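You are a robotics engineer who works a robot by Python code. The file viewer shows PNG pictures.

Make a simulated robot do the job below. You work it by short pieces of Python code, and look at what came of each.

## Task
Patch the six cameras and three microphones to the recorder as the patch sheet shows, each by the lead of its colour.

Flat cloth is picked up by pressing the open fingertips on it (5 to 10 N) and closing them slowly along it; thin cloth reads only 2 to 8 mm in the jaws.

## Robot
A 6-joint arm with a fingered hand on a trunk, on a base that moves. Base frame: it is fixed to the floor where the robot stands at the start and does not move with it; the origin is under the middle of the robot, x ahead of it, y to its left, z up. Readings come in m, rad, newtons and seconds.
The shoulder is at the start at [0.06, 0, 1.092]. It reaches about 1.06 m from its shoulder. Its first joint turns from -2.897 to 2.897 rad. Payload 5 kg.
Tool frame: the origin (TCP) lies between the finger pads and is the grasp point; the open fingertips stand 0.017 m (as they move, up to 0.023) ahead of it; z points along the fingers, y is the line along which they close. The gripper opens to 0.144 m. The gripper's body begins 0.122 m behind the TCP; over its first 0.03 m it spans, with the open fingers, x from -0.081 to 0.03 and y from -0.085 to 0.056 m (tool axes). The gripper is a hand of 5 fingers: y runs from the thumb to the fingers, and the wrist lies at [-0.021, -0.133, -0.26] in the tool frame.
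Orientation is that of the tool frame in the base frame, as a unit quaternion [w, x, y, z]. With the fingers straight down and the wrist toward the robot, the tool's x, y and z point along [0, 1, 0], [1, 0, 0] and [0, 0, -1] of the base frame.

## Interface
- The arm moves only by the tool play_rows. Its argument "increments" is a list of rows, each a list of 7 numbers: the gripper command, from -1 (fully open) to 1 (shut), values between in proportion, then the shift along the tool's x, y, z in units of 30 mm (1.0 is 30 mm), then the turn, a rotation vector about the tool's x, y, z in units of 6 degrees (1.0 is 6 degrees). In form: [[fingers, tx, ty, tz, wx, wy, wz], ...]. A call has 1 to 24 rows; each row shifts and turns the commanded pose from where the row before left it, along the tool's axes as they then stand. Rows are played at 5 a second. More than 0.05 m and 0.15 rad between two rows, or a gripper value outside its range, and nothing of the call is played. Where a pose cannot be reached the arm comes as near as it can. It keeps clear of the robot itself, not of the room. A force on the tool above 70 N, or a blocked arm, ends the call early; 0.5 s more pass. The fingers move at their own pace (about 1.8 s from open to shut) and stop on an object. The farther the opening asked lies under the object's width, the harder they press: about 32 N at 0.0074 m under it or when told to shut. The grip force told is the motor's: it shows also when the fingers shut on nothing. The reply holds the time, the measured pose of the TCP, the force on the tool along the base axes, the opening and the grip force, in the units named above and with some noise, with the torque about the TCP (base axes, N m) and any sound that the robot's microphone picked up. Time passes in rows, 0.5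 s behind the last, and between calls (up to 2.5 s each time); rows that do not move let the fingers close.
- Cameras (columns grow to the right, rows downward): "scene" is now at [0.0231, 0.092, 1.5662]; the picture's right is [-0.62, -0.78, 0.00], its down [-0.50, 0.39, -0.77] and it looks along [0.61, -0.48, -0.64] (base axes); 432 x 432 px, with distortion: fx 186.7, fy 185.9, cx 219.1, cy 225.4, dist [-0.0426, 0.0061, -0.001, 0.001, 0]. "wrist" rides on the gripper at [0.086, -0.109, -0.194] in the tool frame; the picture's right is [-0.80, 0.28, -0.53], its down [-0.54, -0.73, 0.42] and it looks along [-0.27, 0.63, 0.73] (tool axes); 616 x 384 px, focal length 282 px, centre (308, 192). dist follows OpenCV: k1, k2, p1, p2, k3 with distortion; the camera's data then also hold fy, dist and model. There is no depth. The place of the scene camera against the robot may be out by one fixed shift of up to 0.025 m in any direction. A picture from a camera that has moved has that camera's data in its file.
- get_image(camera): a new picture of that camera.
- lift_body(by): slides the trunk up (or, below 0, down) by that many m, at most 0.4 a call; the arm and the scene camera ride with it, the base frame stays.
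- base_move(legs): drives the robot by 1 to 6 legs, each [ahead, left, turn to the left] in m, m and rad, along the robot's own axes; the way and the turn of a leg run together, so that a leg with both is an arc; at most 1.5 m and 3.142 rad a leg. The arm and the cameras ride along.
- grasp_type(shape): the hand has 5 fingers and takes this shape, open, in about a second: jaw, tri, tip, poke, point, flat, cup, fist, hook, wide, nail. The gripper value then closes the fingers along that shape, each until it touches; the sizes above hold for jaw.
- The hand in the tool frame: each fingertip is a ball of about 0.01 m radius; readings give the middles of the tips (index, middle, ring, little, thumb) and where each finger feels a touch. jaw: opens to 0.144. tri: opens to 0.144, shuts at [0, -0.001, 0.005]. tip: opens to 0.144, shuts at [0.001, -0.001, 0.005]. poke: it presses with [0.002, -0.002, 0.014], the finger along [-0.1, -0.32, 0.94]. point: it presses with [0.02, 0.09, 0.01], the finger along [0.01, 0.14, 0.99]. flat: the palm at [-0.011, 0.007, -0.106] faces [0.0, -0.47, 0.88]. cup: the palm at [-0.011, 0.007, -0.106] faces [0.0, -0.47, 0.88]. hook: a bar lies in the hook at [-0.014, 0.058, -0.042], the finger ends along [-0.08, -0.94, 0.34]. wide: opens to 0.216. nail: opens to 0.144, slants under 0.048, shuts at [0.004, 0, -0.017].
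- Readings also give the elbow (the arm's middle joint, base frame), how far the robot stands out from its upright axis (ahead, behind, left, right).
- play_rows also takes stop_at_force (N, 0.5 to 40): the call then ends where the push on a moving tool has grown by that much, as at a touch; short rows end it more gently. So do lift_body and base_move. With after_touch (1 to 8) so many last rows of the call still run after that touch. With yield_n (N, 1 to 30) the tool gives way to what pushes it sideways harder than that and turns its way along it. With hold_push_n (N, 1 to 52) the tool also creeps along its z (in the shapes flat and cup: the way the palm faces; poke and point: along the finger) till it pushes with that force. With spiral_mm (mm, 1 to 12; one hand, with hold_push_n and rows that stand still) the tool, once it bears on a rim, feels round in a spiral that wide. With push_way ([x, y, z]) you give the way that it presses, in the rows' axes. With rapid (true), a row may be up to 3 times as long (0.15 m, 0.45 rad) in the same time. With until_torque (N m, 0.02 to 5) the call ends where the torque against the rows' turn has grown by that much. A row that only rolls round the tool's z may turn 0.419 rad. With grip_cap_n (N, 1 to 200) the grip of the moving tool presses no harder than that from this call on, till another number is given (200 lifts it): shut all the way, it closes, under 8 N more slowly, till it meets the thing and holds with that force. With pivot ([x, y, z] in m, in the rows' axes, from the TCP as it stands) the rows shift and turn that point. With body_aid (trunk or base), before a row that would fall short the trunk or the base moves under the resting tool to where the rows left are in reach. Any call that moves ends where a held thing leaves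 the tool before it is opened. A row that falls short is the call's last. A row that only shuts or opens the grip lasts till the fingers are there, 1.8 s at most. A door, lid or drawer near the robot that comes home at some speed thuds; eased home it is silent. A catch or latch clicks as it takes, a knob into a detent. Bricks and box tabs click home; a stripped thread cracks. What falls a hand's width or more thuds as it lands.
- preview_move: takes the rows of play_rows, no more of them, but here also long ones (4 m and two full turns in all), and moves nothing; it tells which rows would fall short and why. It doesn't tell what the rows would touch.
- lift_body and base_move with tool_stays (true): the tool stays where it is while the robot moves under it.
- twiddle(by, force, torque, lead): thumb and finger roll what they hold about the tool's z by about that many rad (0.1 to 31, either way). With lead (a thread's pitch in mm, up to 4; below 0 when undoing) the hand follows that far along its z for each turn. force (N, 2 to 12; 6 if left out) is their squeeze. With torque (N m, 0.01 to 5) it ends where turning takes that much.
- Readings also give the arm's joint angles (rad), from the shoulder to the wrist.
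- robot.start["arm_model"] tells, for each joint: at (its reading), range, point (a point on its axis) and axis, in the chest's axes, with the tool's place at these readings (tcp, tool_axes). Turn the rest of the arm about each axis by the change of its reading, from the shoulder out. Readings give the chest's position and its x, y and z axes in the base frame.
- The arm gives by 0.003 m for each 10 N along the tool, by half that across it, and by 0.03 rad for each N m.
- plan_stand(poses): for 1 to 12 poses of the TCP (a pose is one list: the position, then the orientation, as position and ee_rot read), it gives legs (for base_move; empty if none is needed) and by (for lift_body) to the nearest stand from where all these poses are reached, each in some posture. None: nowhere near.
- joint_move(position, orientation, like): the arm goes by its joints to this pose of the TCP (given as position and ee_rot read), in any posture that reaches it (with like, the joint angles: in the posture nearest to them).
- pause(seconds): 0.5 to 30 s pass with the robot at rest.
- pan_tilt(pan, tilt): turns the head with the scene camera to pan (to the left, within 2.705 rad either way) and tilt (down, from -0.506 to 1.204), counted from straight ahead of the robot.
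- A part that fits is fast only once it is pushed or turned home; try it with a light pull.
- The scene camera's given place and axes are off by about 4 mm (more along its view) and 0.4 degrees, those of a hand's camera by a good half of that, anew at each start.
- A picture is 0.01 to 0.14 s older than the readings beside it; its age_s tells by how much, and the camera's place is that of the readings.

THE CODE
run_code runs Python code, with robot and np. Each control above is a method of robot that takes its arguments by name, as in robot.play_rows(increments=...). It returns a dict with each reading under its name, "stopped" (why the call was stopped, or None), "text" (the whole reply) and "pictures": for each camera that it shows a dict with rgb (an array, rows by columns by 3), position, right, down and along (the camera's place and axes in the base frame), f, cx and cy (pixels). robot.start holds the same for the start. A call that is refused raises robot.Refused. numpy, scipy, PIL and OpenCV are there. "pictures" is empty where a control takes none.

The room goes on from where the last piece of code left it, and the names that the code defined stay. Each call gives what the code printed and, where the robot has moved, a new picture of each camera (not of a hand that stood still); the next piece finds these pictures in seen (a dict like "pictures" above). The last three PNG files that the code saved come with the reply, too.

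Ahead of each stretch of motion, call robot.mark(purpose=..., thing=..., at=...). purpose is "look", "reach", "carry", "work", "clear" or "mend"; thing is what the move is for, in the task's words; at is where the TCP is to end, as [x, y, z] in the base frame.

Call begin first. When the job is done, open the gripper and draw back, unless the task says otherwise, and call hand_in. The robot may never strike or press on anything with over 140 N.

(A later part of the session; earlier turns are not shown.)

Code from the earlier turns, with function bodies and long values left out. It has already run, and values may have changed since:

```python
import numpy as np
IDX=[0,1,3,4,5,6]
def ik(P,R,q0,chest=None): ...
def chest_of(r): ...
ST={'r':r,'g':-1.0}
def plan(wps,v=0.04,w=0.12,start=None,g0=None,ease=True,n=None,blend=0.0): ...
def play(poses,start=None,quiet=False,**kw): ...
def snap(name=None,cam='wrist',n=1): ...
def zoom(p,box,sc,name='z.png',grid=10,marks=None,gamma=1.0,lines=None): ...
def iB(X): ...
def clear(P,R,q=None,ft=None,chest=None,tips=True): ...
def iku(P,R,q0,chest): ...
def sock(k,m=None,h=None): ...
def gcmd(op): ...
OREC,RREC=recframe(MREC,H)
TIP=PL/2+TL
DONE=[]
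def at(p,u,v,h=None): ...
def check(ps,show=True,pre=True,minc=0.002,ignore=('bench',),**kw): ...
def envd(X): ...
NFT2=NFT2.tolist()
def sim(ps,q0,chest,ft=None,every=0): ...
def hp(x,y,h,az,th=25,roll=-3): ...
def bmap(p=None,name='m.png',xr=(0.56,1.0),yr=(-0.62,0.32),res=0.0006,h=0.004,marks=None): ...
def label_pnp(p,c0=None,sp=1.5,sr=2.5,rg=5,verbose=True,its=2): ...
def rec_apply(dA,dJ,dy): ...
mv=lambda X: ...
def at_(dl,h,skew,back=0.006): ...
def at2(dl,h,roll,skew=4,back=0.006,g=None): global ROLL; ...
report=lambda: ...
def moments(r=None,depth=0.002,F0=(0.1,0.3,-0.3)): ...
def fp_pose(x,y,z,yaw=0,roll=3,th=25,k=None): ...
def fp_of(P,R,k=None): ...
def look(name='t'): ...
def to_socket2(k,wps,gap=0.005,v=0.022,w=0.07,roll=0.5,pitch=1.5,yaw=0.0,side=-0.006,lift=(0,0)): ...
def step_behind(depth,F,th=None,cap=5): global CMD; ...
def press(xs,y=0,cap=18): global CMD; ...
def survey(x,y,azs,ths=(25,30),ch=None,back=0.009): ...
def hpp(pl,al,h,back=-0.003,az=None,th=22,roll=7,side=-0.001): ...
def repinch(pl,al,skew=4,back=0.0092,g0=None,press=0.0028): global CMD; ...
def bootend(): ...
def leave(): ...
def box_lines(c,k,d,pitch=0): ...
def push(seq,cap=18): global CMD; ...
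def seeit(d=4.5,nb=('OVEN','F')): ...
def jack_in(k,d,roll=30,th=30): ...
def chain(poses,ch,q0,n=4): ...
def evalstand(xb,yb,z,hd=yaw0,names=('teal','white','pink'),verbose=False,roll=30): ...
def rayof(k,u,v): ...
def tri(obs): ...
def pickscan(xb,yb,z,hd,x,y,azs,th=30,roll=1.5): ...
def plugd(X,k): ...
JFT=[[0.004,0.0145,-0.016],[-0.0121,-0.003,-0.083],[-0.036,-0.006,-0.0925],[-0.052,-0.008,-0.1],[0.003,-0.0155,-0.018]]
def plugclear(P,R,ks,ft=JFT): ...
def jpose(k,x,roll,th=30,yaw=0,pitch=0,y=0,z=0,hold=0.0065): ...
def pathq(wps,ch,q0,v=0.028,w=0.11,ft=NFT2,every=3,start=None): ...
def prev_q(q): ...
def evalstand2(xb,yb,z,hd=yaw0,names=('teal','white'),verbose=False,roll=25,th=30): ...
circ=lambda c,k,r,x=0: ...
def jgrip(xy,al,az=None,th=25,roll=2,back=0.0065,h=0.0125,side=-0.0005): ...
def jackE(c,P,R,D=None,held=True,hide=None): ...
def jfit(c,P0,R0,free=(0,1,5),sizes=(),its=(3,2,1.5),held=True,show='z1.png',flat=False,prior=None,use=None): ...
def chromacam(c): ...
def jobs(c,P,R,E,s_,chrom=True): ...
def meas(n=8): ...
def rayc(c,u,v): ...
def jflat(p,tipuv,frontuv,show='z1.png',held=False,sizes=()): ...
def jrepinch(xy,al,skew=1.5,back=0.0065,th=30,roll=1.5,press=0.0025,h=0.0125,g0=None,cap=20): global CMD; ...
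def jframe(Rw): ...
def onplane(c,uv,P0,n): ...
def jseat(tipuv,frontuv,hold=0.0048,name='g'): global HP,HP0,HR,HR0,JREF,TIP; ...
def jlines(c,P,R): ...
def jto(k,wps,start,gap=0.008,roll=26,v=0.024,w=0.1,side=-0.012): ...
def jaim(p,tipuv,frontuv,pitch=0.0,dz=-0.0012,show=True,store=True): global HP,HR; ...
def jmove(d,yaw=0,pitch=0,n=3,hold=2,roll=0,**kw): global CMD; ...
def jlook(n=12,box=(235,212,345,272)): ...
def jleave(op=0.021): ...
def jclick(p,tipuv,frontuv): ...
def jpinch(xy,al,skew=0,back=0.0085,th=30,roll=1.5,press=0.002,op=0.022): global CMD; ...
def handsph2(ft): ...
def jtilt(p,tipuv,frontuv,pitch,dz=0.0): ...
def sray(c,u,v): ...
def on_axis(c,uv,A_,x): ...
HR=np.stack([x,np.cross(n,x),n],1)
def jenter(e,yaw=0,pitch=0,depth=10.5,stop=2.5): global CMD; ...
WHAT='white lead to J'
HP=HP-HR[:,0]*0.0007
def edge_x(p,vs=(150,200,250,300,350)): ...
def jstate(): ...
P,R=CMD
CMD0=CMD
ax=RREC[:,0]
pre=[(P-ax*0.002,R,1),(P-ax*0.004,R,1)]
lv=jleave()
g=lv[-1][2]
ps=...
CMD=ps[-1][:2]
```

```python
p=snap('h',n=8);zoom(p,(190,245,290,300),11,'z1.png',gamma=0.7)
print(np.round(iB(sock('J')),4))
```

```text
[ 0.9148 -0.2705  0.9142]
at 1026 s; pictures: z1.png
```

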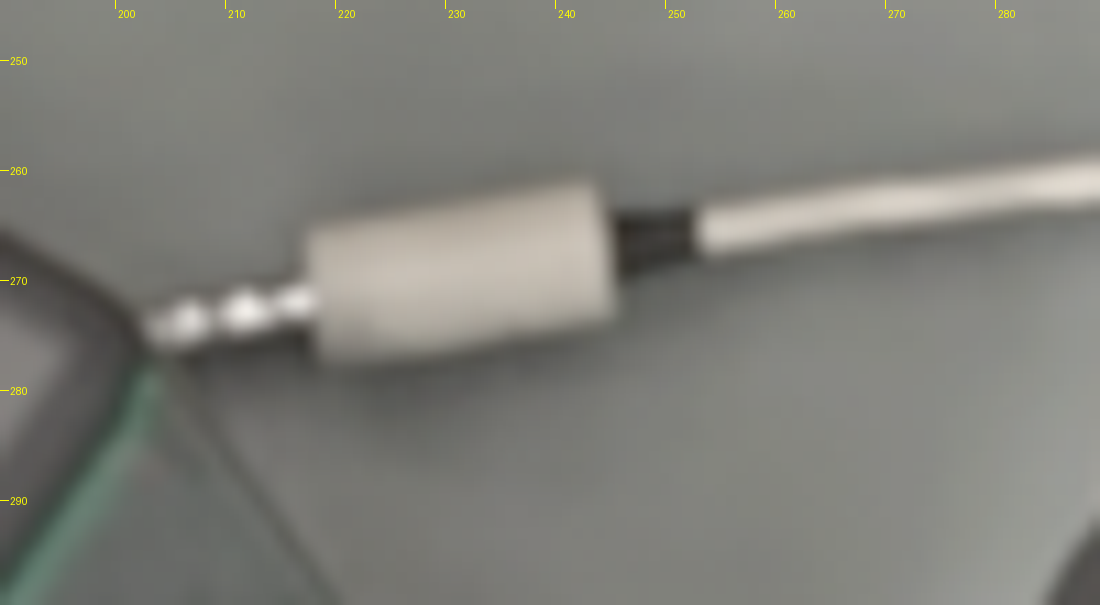

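```python
a=at(p,218,271.2,0.0065);b=at(p,244.5,267.2,0.0065);al=np.arctan2(*(a-b)[1::-1]);xy=(a+b)[:2]/2;print(xy,np.degrees(al),np.linalg.norm(a-b))
ch=chest_of(ST['r']);q0=np.array(ST['r']['joint angles'])
FT=[[0.0037, 0.0194, -0.0163], [-0.0122, -0.006, -0.0672], [-0.0354, -0.0094, -0.0774], [-0.0522, -0.0113, -0.0875], [0.0029, -0.0209, -0.0179]]
def clr(P,R,ft=FT):
    q,e=iku(P,R,q0,ch);S=handsph2(ft);X=P+S[:,:3]@R.T;E=envd(X);d=E['rec']-S[:,3];i=d.argmin()
    return np.round(q[IDX],2),{k:round(v*1000) for k,v in clear(P,R,q,ft=ft).items() if v<0.03},'rec',round(d[i]*1000),np.round(S[i],3)
for sk in (0,8,16):
  for th in (25,32):
    for roll in (1.5,6):
        print(sk,th,roll,*clr(*jgrip(xy,al,np.degrees(al)+sk,th=th,roll=roll,back=0.007)))
```

```text
[ 0.93595835 -0.35668234] 29.40718156556757 0.028519876457782534
0 25 1.5 [-0.16 -0.17  2.41 -1.18  0.62  2.03] {'bench': 2, 'rec': 4} rec 4 [ 0.003 -0.051 -0.038  0.014]
0 25 6 [-0.11 -0.17  2.38 -0.98  0.58  1.85] {'bench': 0, 'rec': 5} rec 5 [ 0.003 -0.051 -0.038  0.014]
0 32 1.5 [-0.14 -0.21  2.49 -1.38  0.49  2.34] {'bench': 2, 'rec': 6} rec 6 [ 0.003 -0.051 -0.038  0.014]
0 32 6 [-0.09 -0.21  2.46 -1.13  0.43  2.13] {'bench': 0, 'rec': 7} rec 7 [ 0.003 -0.051 -0.038  0.014]
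8 25 1.5 [-0.09 -0.2   2.43 -1.08  0.46  1.87] {'bench': 2, 'rec': 11} rec 11 [ 0.002 -0.042 -0.024  0.012]
8 25 6 [-0.04 -0.19  2.39 -0.81  0.45  1.6 ] {'bench': 0, 'rec': 11} rec 11 [ 0.002 -0.042 -0.024  0.012]
8 32 1.5 [-0.05 -0.23  2.51 -1.31  0.3   2.22] {'bench': 2, 'rec': 13} rec 12 [ 0.002 -0.042 -0.024  0.012]
8 32 6 [-0.   -0.22  2.47 -0.88  0.27  1.81] {'bench': 0, 'rec': 14} rec 12 [ 0.002 -0.042 -0.024  0.012]
16 25 1.5 [-0.01 -0.21  2.44 -0.85  0.3   1.56] {'bench': 2, 'rec': 18} rec 16 [ 0.002 -0.042 -0.024  0.012]
16 25 6 [ 0.03 -0.19  2.4  -0.49  0.34  1.19] {'bench': 0, 'rec': 18} rec 17 [ 0.002 -0.042 -0.024  0.012]
16 32 1.5 [ 0.05 -0.23  2.51 -0.96  0.12  1.8 ] {'bench': 2, 'rec': 20} rec 17 [ 0.002 -0.042 -0.024  0.012]
16 32 6 [ 0.08 -0.21  2.46 -0.18  0.17  1.  ] {'bench': 0, 'rec': 20} rec 17 [ 0.002 -0.042 -0.024  0.012]
at 1026 s; pictures: none, as the robot has not moved
```

```python
for th in (27,30,33):
  for roll in (22,28):
    P,R=jpose('CLIP',-21,roll,th=th,hold=0.005);q,e=ik(P,R,q0,ch)
    print(th,roll,round(e,4),np.round(q[IDX],2),{k:round(v*1000) for k,v in clear(P,R,q,ft=JFT).items() if v<0.04},plugclear(P,R,['TOP','G','H','J']))
Ph,Rh=jgrip(xy,al,np.degrees(al)+7,th=30,roll=2,back=0.007,h=0.034)
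g=gcmd(0.021)
ps=plan([(*hp(0.905,-0.375,0.08,22,27,4),g),(Ph,Rh,g)],v=0.02,w=0.09,start=CMD,g0=ST['g'],blend=1.0);ps+=[ps[-1]]
q=sim(ps,q0,ch,ft=NFT2,every=2);print([plugclear(P_,R_,['J'],ft=NFT2)['J'] for P_,R_,g_ in ps]);print(plugclear(*jgrip(xy,al,np.degrees(al)+7,th=30,roll=2,back=0.007),['J'],ft=NFT2))
```

```text
27 22 0.0 [-0.63 -0.05  1.88 -0.95  1.53  2.28] {'rec': 10, 'sheet': 26} {'TOP': (15, 28), 'G': (64, 72), 'H': (59, 67), 'J': (79, 83)}
27 28 0.0 [-0.59 -0.1   1.93 -0.84  1.42  2.29] {'rec': 10, 'sheet': 25} {'TOP': (19, 32), 'G': (62, 70), 'H': (56, 64), 'J': (74, 79)}
30 22 0.0 [-0.65 -0.06  1.91 -0.98  1.5   2.36] {'rec': 10, 'sheet': 28} {'TOP': (15, 28), 'G': (64, 72), 'H': (59, 67), 'J': (79, 82)}
30 28 0.0 [-0.61 -0.11  1.96 -0.87  1.39  2.37] {'rec': 10, 'sheet': 27} {'TOP': (19, 31), 'G': (62, 70), 'H': (56, 64), 'J': (74, 78)}
33 22 0.0 [-0.68 -0.07  1.94 -1.02  1.48  2.44] {'rec': 10, 'sheet': 30} {'TOP': (15, 27), 'G': (64, 72), 'H': (59, 67), 'J': (78, 82)}
33 28 0.0 [-0.63 -0.12  1.98 -0.91  1.37  2.46] {'rec': 10, 'sheet': 30} {'TOP': (19, 31), 'G': (62, 70), 'H': (56, 63), 'J': (74, 78)}
10 rows err 0.0 dq 0.15 margin [2.57 1.12 0.11 1.82 1.46 1.11] end [-0.06 -0.26  2.45 -1.04  0.4   1.9 ] {'bench': (0.023, 9), 'rec': (0.011, 8)}
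[[-0.29 -0.33  2.2  -1.04  1.4   1.84]
 [-0.27 -0.34  2.25 -1.03  1.25  1.84]
 [-0.21 -0.35  2.33 -1.01  0.99  1.82]
 [-0.14 -0.33  2.4  -0.99  0.72  1.82]
 [-0.08 -0.27  2.45 -1.02  0.45  1.87]
 [-0.06 -0.26  2.45 -1.04  0.4   1.9 ]]
[(82, 87), (75, 80), (68, 73), (62, 68), (56, 63), (49, 56), (41, 47), (36, 44), (35, 43), (35, 43)]
{'J': (38, 44)}
at 1026 s; pictures: none, as the robot has not moved
```

```python
KK='CLIP';WHAT='white lead to CLIP'
robot.mark(purpose='reach',thing='the other jack of the white lead',at=Ph.tolist())
r=play(ps,start=CMD);CMD=ps[-1][:2]
p=snap('h',n=8);zoom(p,(235,205,345,290),9,'z1.png',gamma=0.7)
```

```text
t:1028.8 | position:[0.7868, -0.6178, 0.8761] | ft_force:[-0.3, 0.4, 0.3] | ft_torque:[0.0, 0.03, -0.04] | opening:0.0218 | finger_force:0.1 | joint angles:[-0.061, -0.26, 0.0, 2.457, -1.04, 0.396, 1.897] | stopped:  | []
at 1029 s; pictures: scene, wrist, z1.png
```

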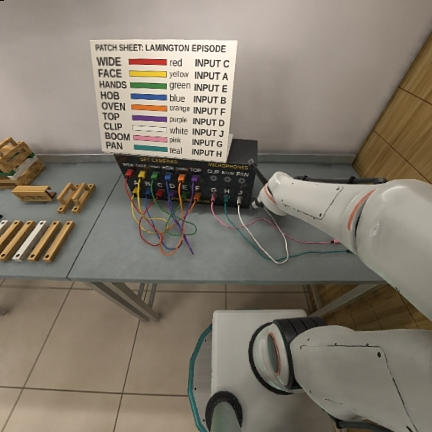

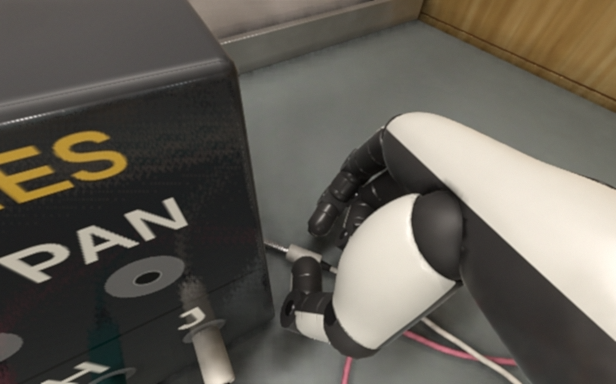

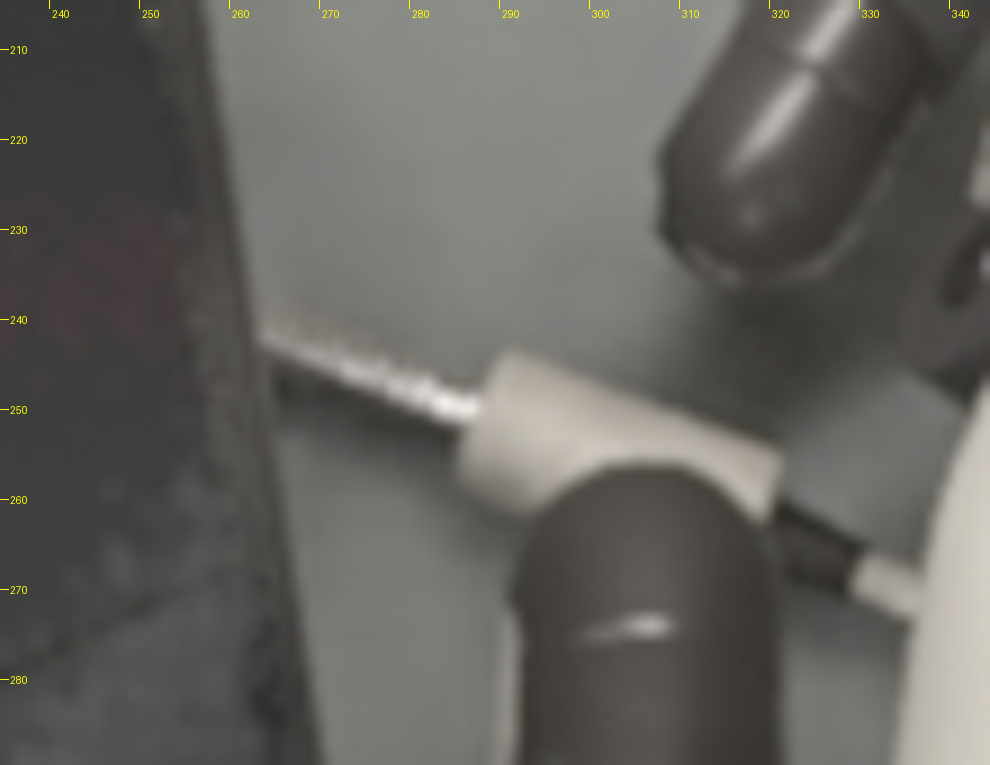

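```python
xy,al=jclick(p,(263.7,242.0),(287.5,250.8))
print(np.round(at(p,330.5,269,0.005),4),np.degrees(np.arctan2(*(at(p,263.7,242,0.0065)-at(p,330.5,269,0.0065))[1::-1])))
print(clr(*jgrip(xy,al,np.degrees(al)+4,th=30,roll=1.5,back=0.007)))
ok=jrepinch(xy,al,skew=4,back=0.007,th=30,cap=20);print(ok,ST['r']['opening'],ST['r']['touch'])
```

```text
jack [ 0.9335 -0.3554] 32.6 pin 22.3
[ 0.9127 -0.3672  0.8647] 30.792578173741664
(array([-0.07, -0.23,  2.49, -1.23,  0.37,  2.11]), {'bench': 2, 'rec': 13}, 'rec', 11, array([ 0.002, -0.042, -0.024,  0.012]))
[ -1.3   0.2 -19.4] [-0.07 -0.23  2.49 -1.23  0.37  2.11] {'bench': 0.002, 'rec': 0.013}
None [0.8, 0.1, 3.1] [[-0.0041, 0.0229, -0.008], None, None, None, None] [ 0.9285 -0.3611  0.0115]
t:1031.9 | position:[0.7855, -0.6183, 0.8545] | ft_force:[0.5, 0.3, 2.0] | mean force:[0.18, -0.13, 2.35] | ft_torque:[-0.06, 0.04, -0.04] | opening:0.0069 | finger_force:10.9 | joint angles:[-0.063, -0.223, 0.0, 2.489, -1.23, 0.356, 2.107] | stopped:  | ['touch: [[0.0033, 0.0075, -0.0127], -, -, -, [0.0025, -0.0073, -0.0158]]']
[0.0046, 0.0126, -0.0166] [0.0032, -0.0149, -0.0192]
[ 0.9283 -0.3611  0.0113]
True 0.0069 [[0.0033, 0.0075, -0.0127], None, None, None, [0.0025, -0.0073, -0.0158]]
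at 1032 s; pictures: scene, wrist, z1.png
```

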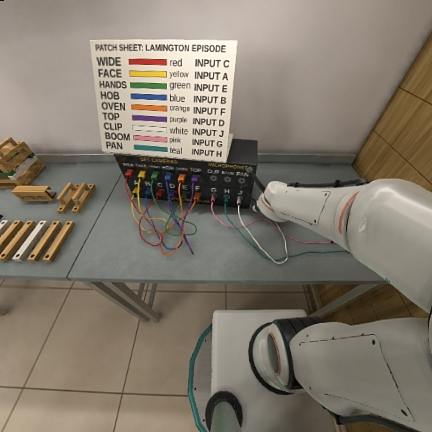

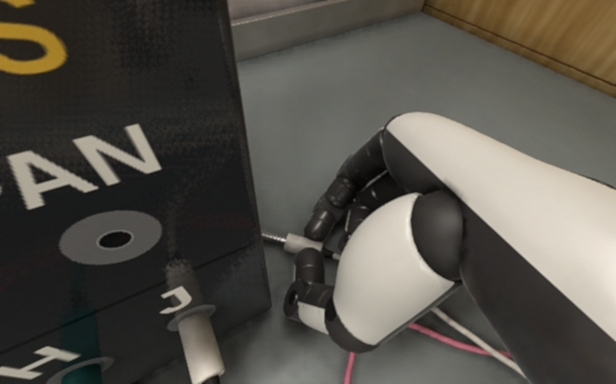

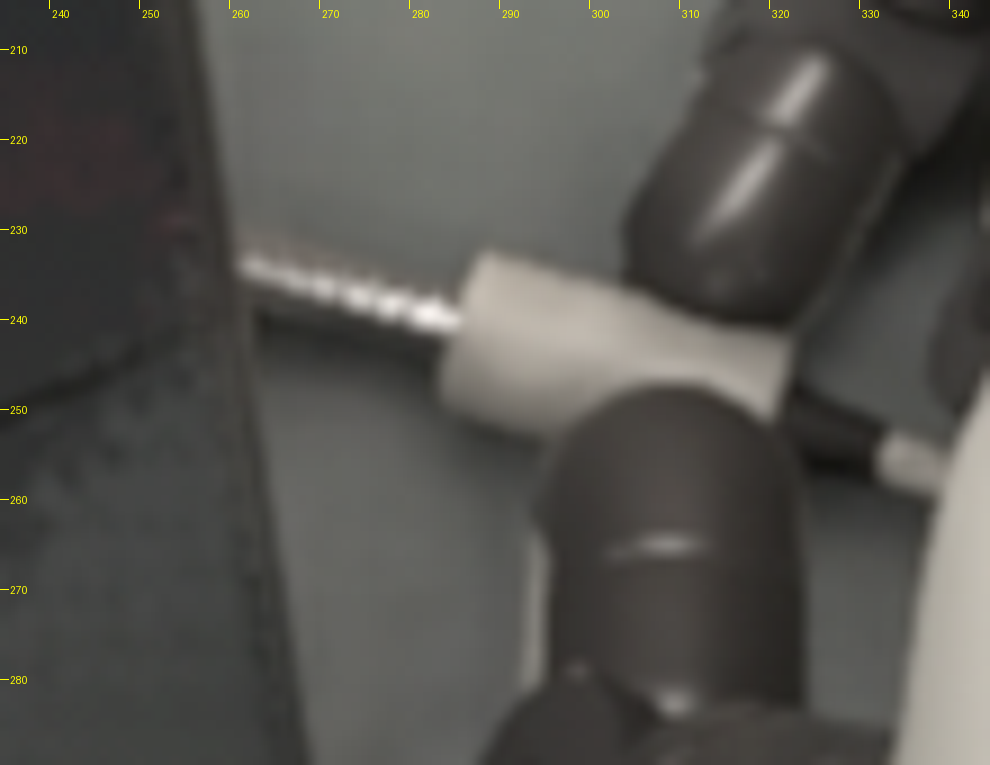

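```python
jseat((261.5,234.3),(285.3,241.1),hold=0.0048)
HP=HP-HR[:,0]*0.0007;HP0=HP.copy()
ch=chest_of(ST['r'])
wps=[hp(0.912,-0.374,0.04,34,29,3),hp(0.868,-0.375,0.10,22,25,9),hp(0.835,-0.32,0.15,4,24,20),hp(0.84,-0.235,0.155,-7,27,26)]
st=(CMD[0]+[0,0,0.006],CMD[1])
ps=[(CMD[0]+[0,0,0.002],CMD[1],1),(*st,1)]+jto('CLIP',wps,st,gap=0.006,roll=26)
N=len(ps);ps=[(P+RREC[:,1]*0.001*min(1,i/(N-8)),R,g) for i,(P,R,g) in enumerate(ps)]
q=sim(ps,ST['r']['joint angles'],ch,ft=JFT,every=3)
print([plugclear(P,R,['TOP','J']) for P,R,g in ps[-14::2]]);print(fp_of(*ps[-1][:2]))
print([round(envd((P+R@(HP+HR[:,0]*TIP))[None])['rec'][0]*1000) for P,R,g in ps])
```

```text
held [ 7.7  1.8 -4.8] 1.5 pin 20.0
22 rows err 0.0 dq 0.17 margin [2.17 1.   0.08 1.62 1.37 0.58] end [-0.68 -0.17  2.01 -0.9   1.45  2.42] {'bench': (0.001, 0), 'rec': (0.014, 1)}
[[-0.06 -0.22  2.49 -1.23  0.36  2.11]
 [-0.06 -0.26  2.48 -1.1   0.4   1.97]
 [-0.09 -0.41  2.42 -0.82  0.74  1.6 ]
 [-0.21 -0.47  2.3  -0.82  1.15  1.64]
 [-0.38 -0.44  2.19 -0.85  1.42  1.86]
 [-0.58 -0.34  2.11 -0.88  1.49  2.21]
 [-0.69 -0.21  2.04 -0.9   1.47  2.41]
 [-0.68 -0.17  2.01 -0.9   1.45  2.42]]
[{'TOP': (192, 197), 'J': (89, 91)}, {'TOP': (171, 175), 'J': (99, 101)}, {'TOP': (134, 137), 'J': (91, 92)}, {'TOP': (96, 96), 'J': (83, 83)}, {'TOP': (59, 55), 'J': (84, 84)}, {'TOP': (37, 34), 'J': (86, 87)}, {'TOP': (31, 32), 'J': (83, 85)}]
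(array([-56.5,  -2.5,   3.6]), array([-0.7, 27.4, 29.6]))
[12, 12, 18, 26, 33, 38, 40, 36, 27, 22, 22, 25, 27, 28, 28, 28, 25, 19, 13, 8, 6, 6]
at 1032 s; pictures: z1.png
```

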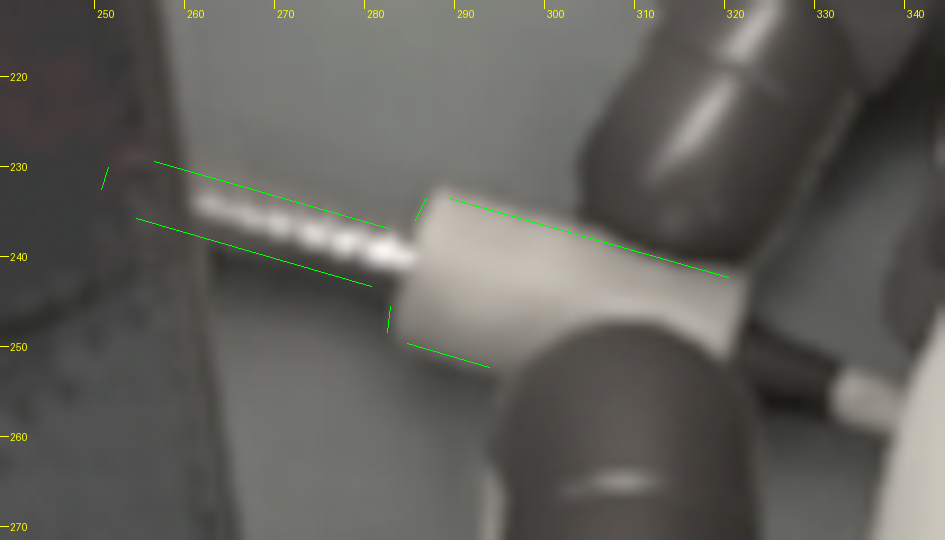

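```python
wps=[hp(0.912,-0.374,0.04,34,28,3),hp(0.868,-0.375,0.10,22,20,9),hp(0.837,-0.32,0.15,4,19,21),hp(0.84,-0.235,0.155,-7,25,26)]
ps=[(CMD[0]+[0,0,0.002],CMD[1],1),(*st,1)]+jto('CLIP',wps,st,gap=0.007,roll=26,v=0.02)
N=len(ps);ps=[(P+RREC[:,1]*0.001*min(1,i/(N-8)),R,g) for i,(P,R,g) in enumerate(ps)]
q=sim(ps,ST['r']['joint angles'],ch,ft=JFT)
if check(ps,ft=JFT):
    robot.mark(purpose='carry',thing=WHAT,at=ps[-1][0].tolist())
    r=play(ps,start=CMD);CMD=ps[-1][:2]
    p=jlook()
```

```text
25 rows err 0.0 dq 0.16 margin [2.17 1.05 0.08 1.62 1.35 0.58] end [-0.68 -0.17  2.02 -0.9   1.45  2.42] {'bench': (0.001, 0), 'rec': (0.014, 1)}
25 rows; ikerr 0.0 max dq 0.16 end q [-0.68 -0.17  2.02 -0.9   1.45  2.42] {'bench': (0.001, 0), 'rec': (0.014, 1)}
t:1037.2 | position:[0.7906, -0.4168, 0.9844] | ft_force:[-0.1, -1.2, -0.2] | mean force:[0.16, -0.19, -0.3] | ft_torque:[0.02, 0.01, 0.0] | opening:0.006 | finger_force:9.1 | joint angles:[-0.674, -0.183, 0.0, 2.019, -0.899, 1.447, 2.41] | stopped:  | ['touch: [[0.0039, 0.0056, -0.0137], -, -, -, [0.002, -0.0059, -0.0149]]']
FP [-57.9  -3.3   6.2] tip if no slip [-7.4  0.6  2.7]
at 1037 s; pictures: scene, wrist, z1.png
```

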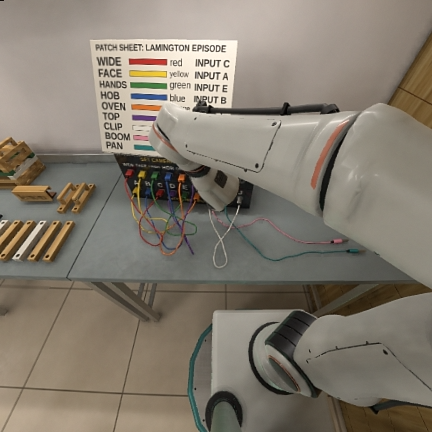

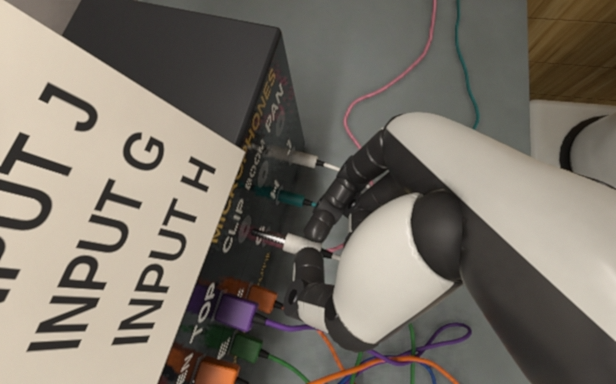

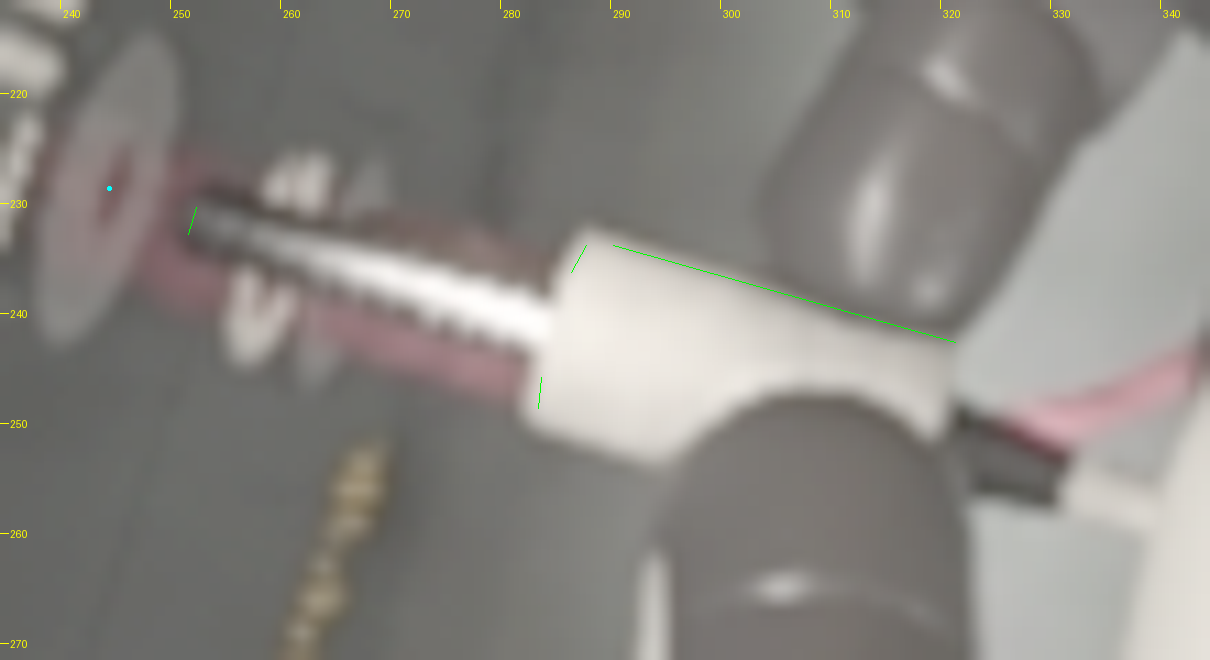

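```python
for t in (0,5): jaim(p,(250.7,231.5),(284.0,241.0),pitch=t,show=False,store=False)
c=label_pnp(p,verbose=True)
e,a=jaim(p,(250.7,231.5),(284.0,241.0),pitch=2.5)
print(fp_of(*meas()),fp_of(*CMD))
```

```text
tilt 0: tip [-6.2  0.8  1.4] yaw 0.5 up 0.1 pin 28.3 | by reading [-6.5  0.6  1.5] in hand [ 1.3 -0.4 -1.2] 0.0
tilt 5: tip [-7.6  0.9  6.4] yaw 0.5 up 5.7 pin 27.4 | by reading [-8.   0.6  6.4] in hand [ 0.  -0.1 -0.6] 2.6
labels OVEN:0.90 TOP:0.95 CLIP:0.94 BOOM:0.92 PAN:0.98 E:0.90 G:0.74 H:0.95 J:0.95 | shift [ 0.3 -0.4 -0.1] rot [-2.1 -1.3 -1.8]
tilt 2.5: tip [-6.9  0.9  3.9] yaw 0.5 up 2.9 pin 27.8 | by reading [-7.3  0.6  4. ] in hand [ 0.6 -0.2 -0.9] 1.3
(array([-58. ,  -3.4,   6.2]), array([-0.4, 27.4, 29.7])) (array([-57.5,  -2.5,   3.6]), array([-0.7, 27.4, 29.6]))
at 1037 s; pictures: z1.png
```

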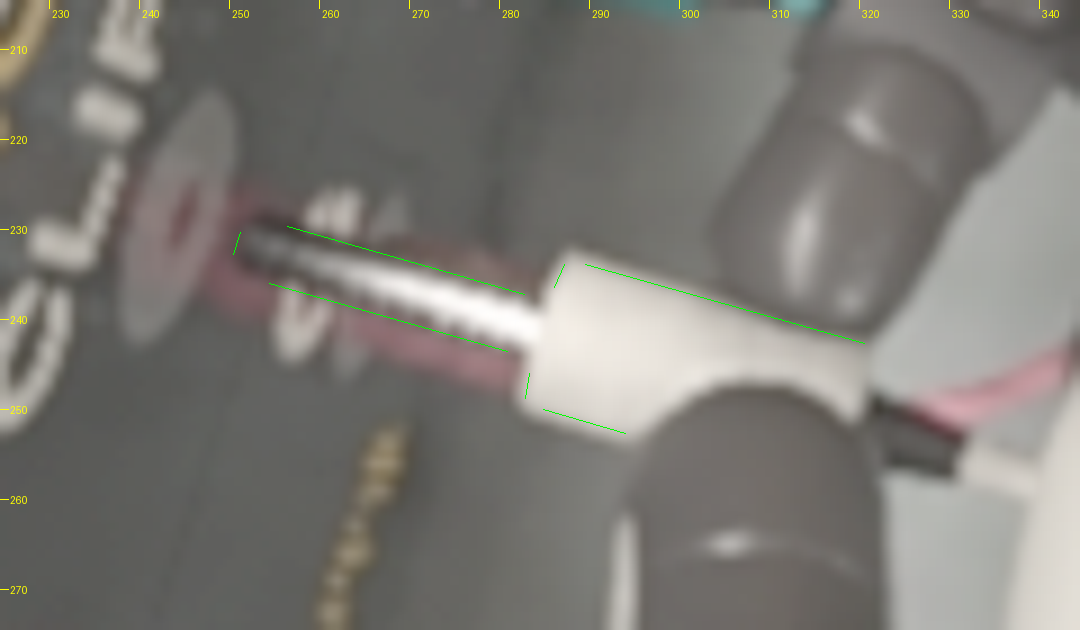

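```python
e,a=jaim(p,(250.2,231.4),(284.0,241.0),pitch=0.5,show=False)
p=jenter(e*1000,yaw=-0.4,pitch=0.5,depth=10.5,stop=2.5)
```

```text
tilt 0.5: tip [-5.9  0.9  2. ] yaw 0.5 up 0.7 pin 28.6 | by reading [-6.2  0.6  2. ] in hand [ 1.5 -0.4 -1.1] 0.4
F [-1.4  1.1  0.6] 0.0063 9.0 [[0.0026, 0.0061, -0.0148], None, None, None, [0.0038, -0.0075, -0.0142]] 
FP [-43.   -3.9   4.2] tip if no slip [ 9.  -0.2 -0.5]
at 1039 s; pictures: scene, wrist, z1.png
```

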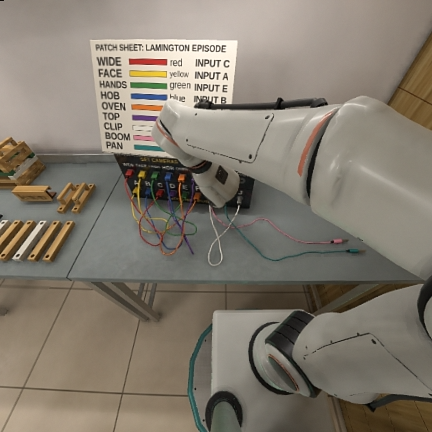

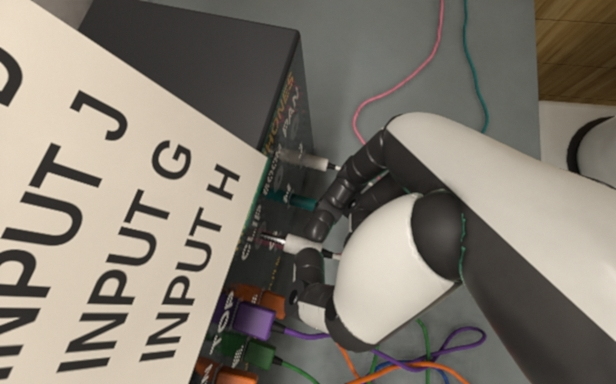

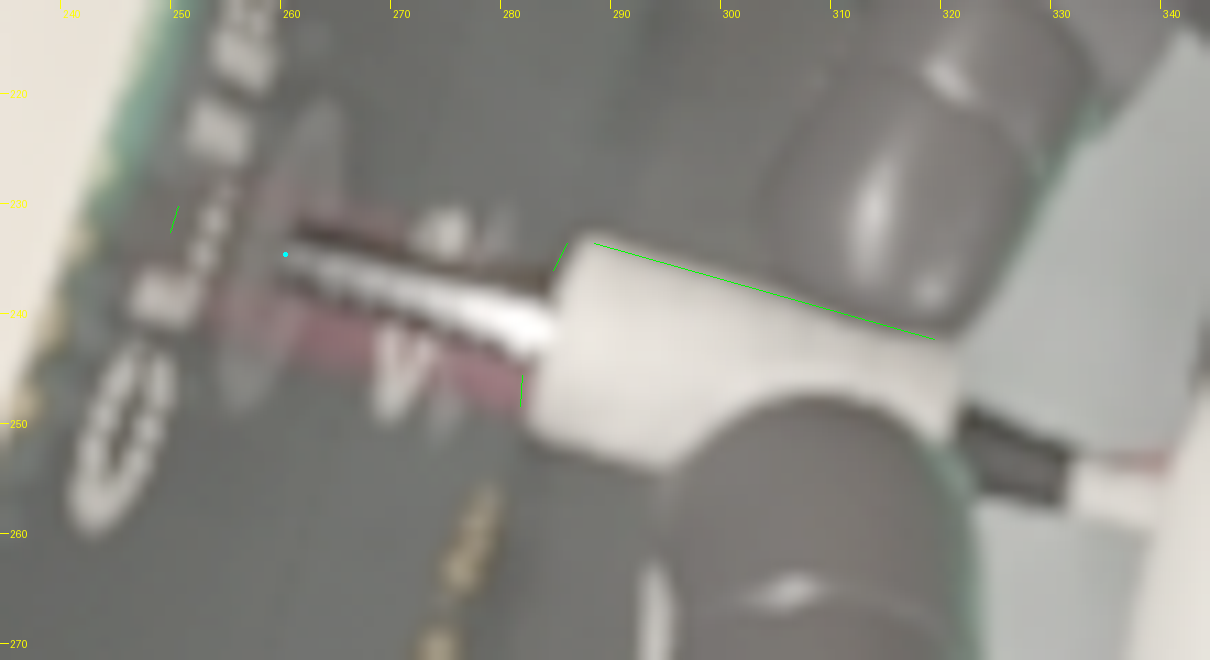

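```python
r=jmove((17,0.3,0),n=7,stop_at_force=15)
moments(depth=0.01);print(fp_of(*meas()))
p=snap('aim',n=8);zoom(p,(255,212,365,282),9,'z1.png',gamma=0.5)
```

```text
F [-15.4   1.3   2.6] 0.0055 20.0 [[0.0071, 0.006, -0.0117], None, None, None, [0.0046, -0.0071, -0.0124]] [] 
   moments at the slot [-0.017  0.127 -0.115]
(array([-30.1,  -2.9,   4.5]), array([-1.4, 27.2, 29.1]))
at 1041 s; pictures: scene, wrist, z1.png
```

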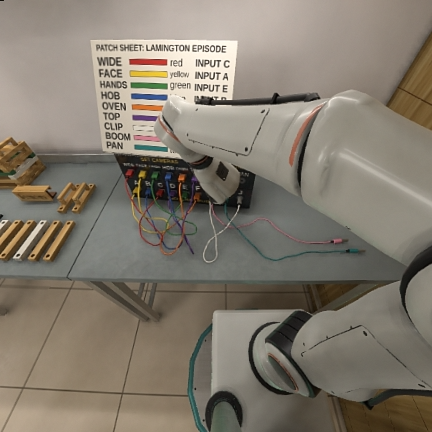

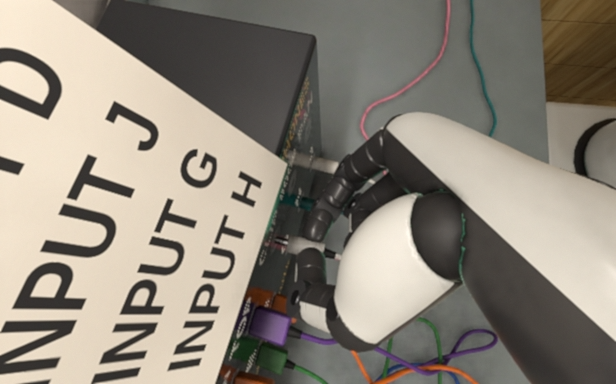

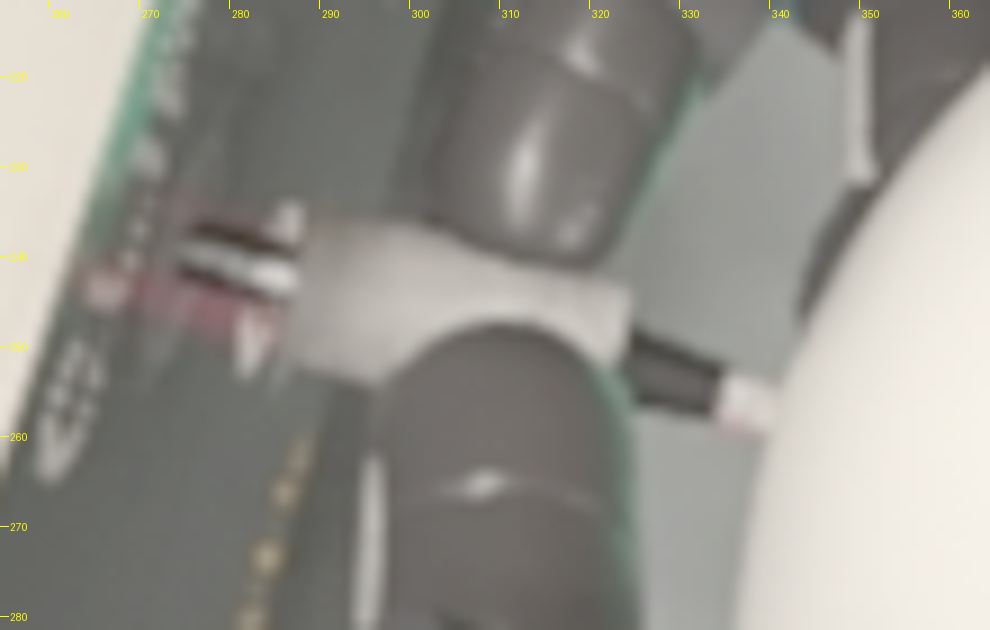

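```python
r=jmove((4,1.5,1.3),n=4,stop_at_force=4)
moments(depth=0.01);print(fp_of(*meas()))
p=snap('aim',n=8);zoom(p,(255,212,365,282),9,'z1.png',gamma=0.5)
```

```text
F [-11.6  -2.5   1.8] 0.005 19.4 [[0.0061, 0.0054, -0.0105], None, None, None, [0.0049, -0.0072, -0.0124]] [] 
   moments at the slot [-0.007  0.076  0.047]
(array([-23.6,  -3.1,   4.7]), array([-1.5, 27.2, 29.1]))
at 1043 s; pictures: scene, wrist, z1.png
```

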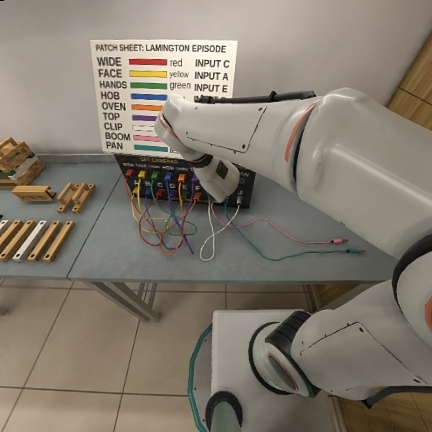

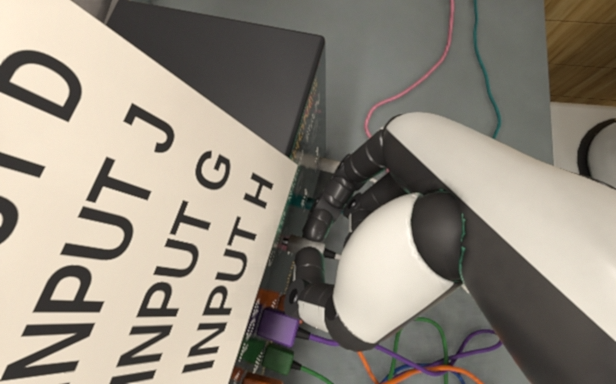

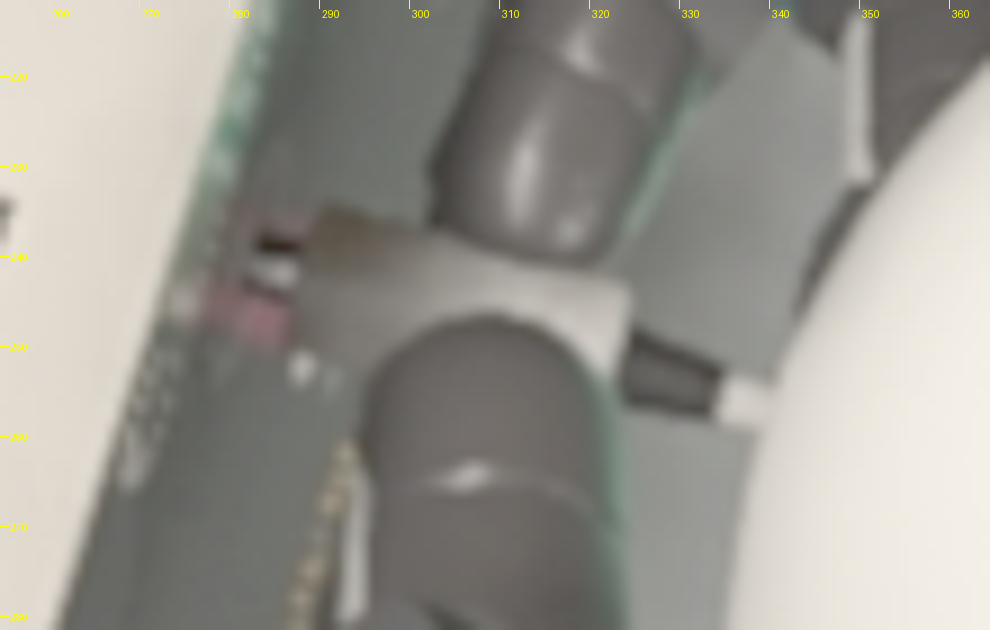

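```python
r=jmove((6.5,-0.4,0.3),n=4,stop_at_force=5)
moments(depth=0.01);print(fp_of(*meas()))
p=snap('aim',n=8);zoom(p,(255,212,365,282),9,'z1.png',gamma=0.5)
```

```text
F [-4.8  1.2  1.1] 0.0046 20.1 [[0.0067, 0.0066, -0.0106], None, None, None, [0.007, -0.0069, -0.0113]] ['heard: snap'] stopped in row 5: the force on the tool changed by as much as was asked; the commanded pose now lies on the row's line, as far along as the tool got
   moments at the slot [-0.015  0.05  -0.029]
(array([-19.8,  -3.7,   4. ]), array([-1.4, 27. , 29.1]))
at 1044 s; pictures: scene, wrist, z1.png
```

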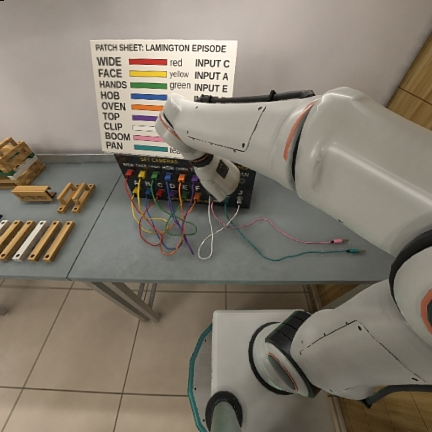

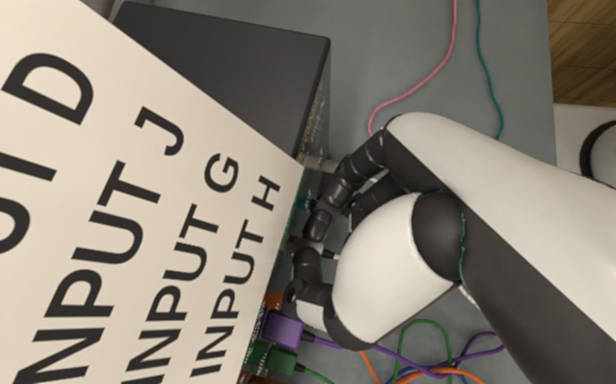

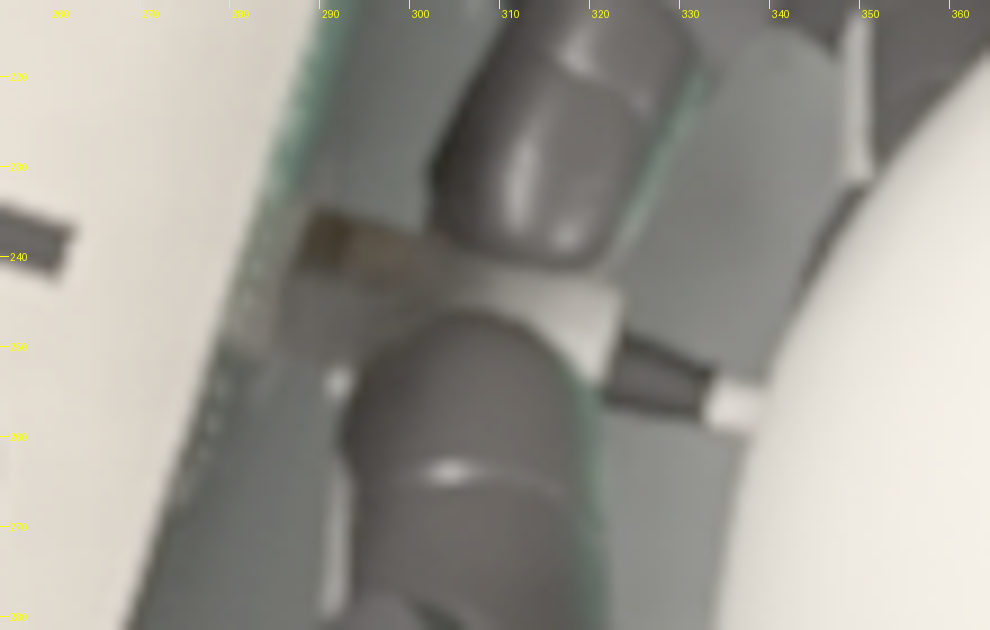

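```python
DONE.append('CLIP')
pS=bmap(xr=(0.62,0.95),yr=(-0.75,-0.1),res=0.0005)
ch=chest_of(ST['r']);q0=np.array(ST['r']['joint angles']);print(np.round(q0,2))
for az in (-30,-50,-70,-85):
    q=q0.copy()
    for f in np.linspace(0,1,10):
        P,R=hp(0.88+(0.757-0.88)*f,-0.18+(-0.597+0.18)*f,0.13-0.118*f,-7+(az+7)*f,30,27-25*f);q,e=iku(P,R,q,ch)
    print(az,np.round(q[IDX],2),round(e,4),{k:round(v*1000) for k,v in clear(P,R,q,ft=NFT2).items() if v<0.04})
```

```text
[-0.61 -0.1   0.    1.94 -0.88  1.43  2.36]
-30 [ 0.2  -0.35  2.59 -1.29  1.1   2.42] 0.0 {'bench': 1}
-50 [ 0.14 -0.15  2.42 -1.25  1.39  2.57] 0.0 {'bench': 1}
-70 [ 0.15  0.03  2.23 -1.18  1.63  2.67] 0.0 {'bench': 1}
-85 [ 0.19  0.15  2.09 -1.13  1.8   2.72] 0.0 {'bench': 1}
at 1044 s; pictures: m.png
```

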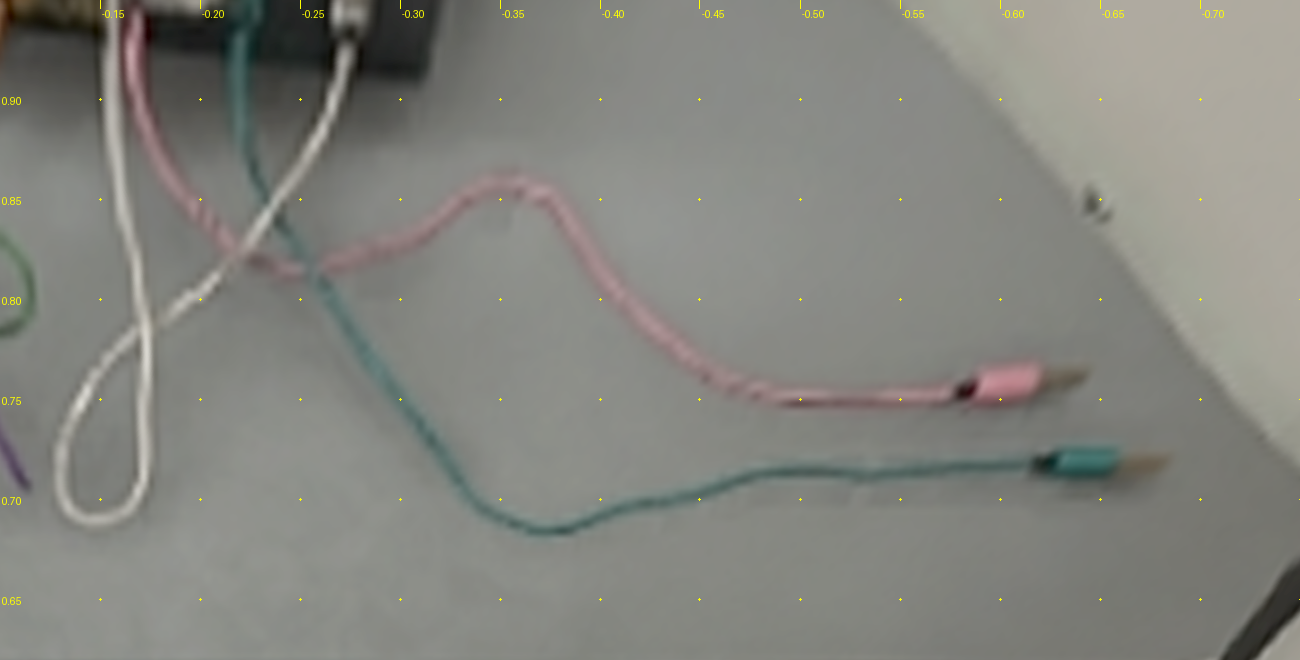

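```python
P,R=CMD;CMD0=CMD;ax=RREC[:,0]
pre=[(P-ax*0.001,R,1)];CMD=pre[-1][:2]
lv=jleave(0.019);g=gcmd(0.021)
xy=np.array([0.758,-0.603]);al=np.radians(-83)
Ph,Rh=jgrip(xy,al,np.degrees(al)+1.5,th=30,roll=2,back=0.007,h=0.034)
ps=pre+lv+plan([(*hp(0.86,-0.215,0.18,-13,26,24),g),(*hp(0.84,-0.33,0.17,-35,22,16),g),(*hp(0.795,-0.50,0.11,-66,26,6),g),(Ph+[0,0,0.018],Rh,g),(Ph,Rh,g)],v=0.035,w=0.11,start=lv[-1][:2],g0=lv[-1][2],blend=1.0);ps+=[ps[-1]]
q=sim(ps[2:],q0,ch,ft=NFT2,every=3)
print([plugclear(P_,R_,['TOP'],ft=NFT2)['TOP'] for P_,R_,g_ in ps[2:10]])
if check(ps,ft=NFT2):
    robot.mark(purpose='clear',thing=WHAT,at=lv[-1][0].tolist())
    r=play(ps[:7],start=CMD0,quiet=True)
    KK='BOOM';WHAT='pink lead to BOOM'
    robot.mark(purpose='reach',thing='the free jack of the pink lead',at=Ph.tolist())
    r=play(ps[7:],start=ps[6][:2]);CMD=ps[-1][:2]
    p=snap('h',n=8);zoom(p,(235,205,345,290),9,'z1.png',gamma=0.7)
else: CMD=CMD0
```

```text
20 rows err 0.0 dq 0.1 margin [2.23 1.25 0.47 1.67 0.88 0.35] end [ 0.17  0.09  2.1  -1.17  1.82  2.65] {'bench': (0.023, 19), 'rec': (0.014, 0), 'sheet': (0.028, 0)}
[[-0.61 -0.1   1.94 -0.88  1.43  2.36]
 [-0.63 -0.16  1.96 -0.9   1.49  2.34]
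 [-0.57 -0.22  1.94 -0.99  1.74  2.21]
 [-0.4  -0.19  1.95 -1.1   1.93  2.21]
 [-0.22 -0.15  2.02 -1.16  1.98  2.31]
 [-0.01 -0.06  2.06 -1.19  1.96  2.45]
 [ 0.17  0.07  2.09 -1.18  1.86  2.62]]
[(18, 30), (24, 34), (36, 44), (50, 58), (73, 81), (97, 106), (122, 131), (149, 159)]
22 rows; ikerr 0.0 max dq 0.1 end q [ 0.17  0.09  2.1  -1.17  1.82  2.65] {'bench': (0.023, 21), 'rec': (0.01, 0), 'sheet': (0.025, 0)}
t:1049.6 | position:[0.5464, -0.7993, 0.8773] | ft_force:[-0.1, 0.3, -0.7] | ft_torque:[-0.03, -0.04, 0.02] | opening:0.0203 | finger_force:0.0 | joint angles:[0.176, 0.091, 0.0, 2.094, -1.166, 1.824, 2.642] | stopped:  | []
at 1050 s; pictures: scene, wrist, z1.png
```

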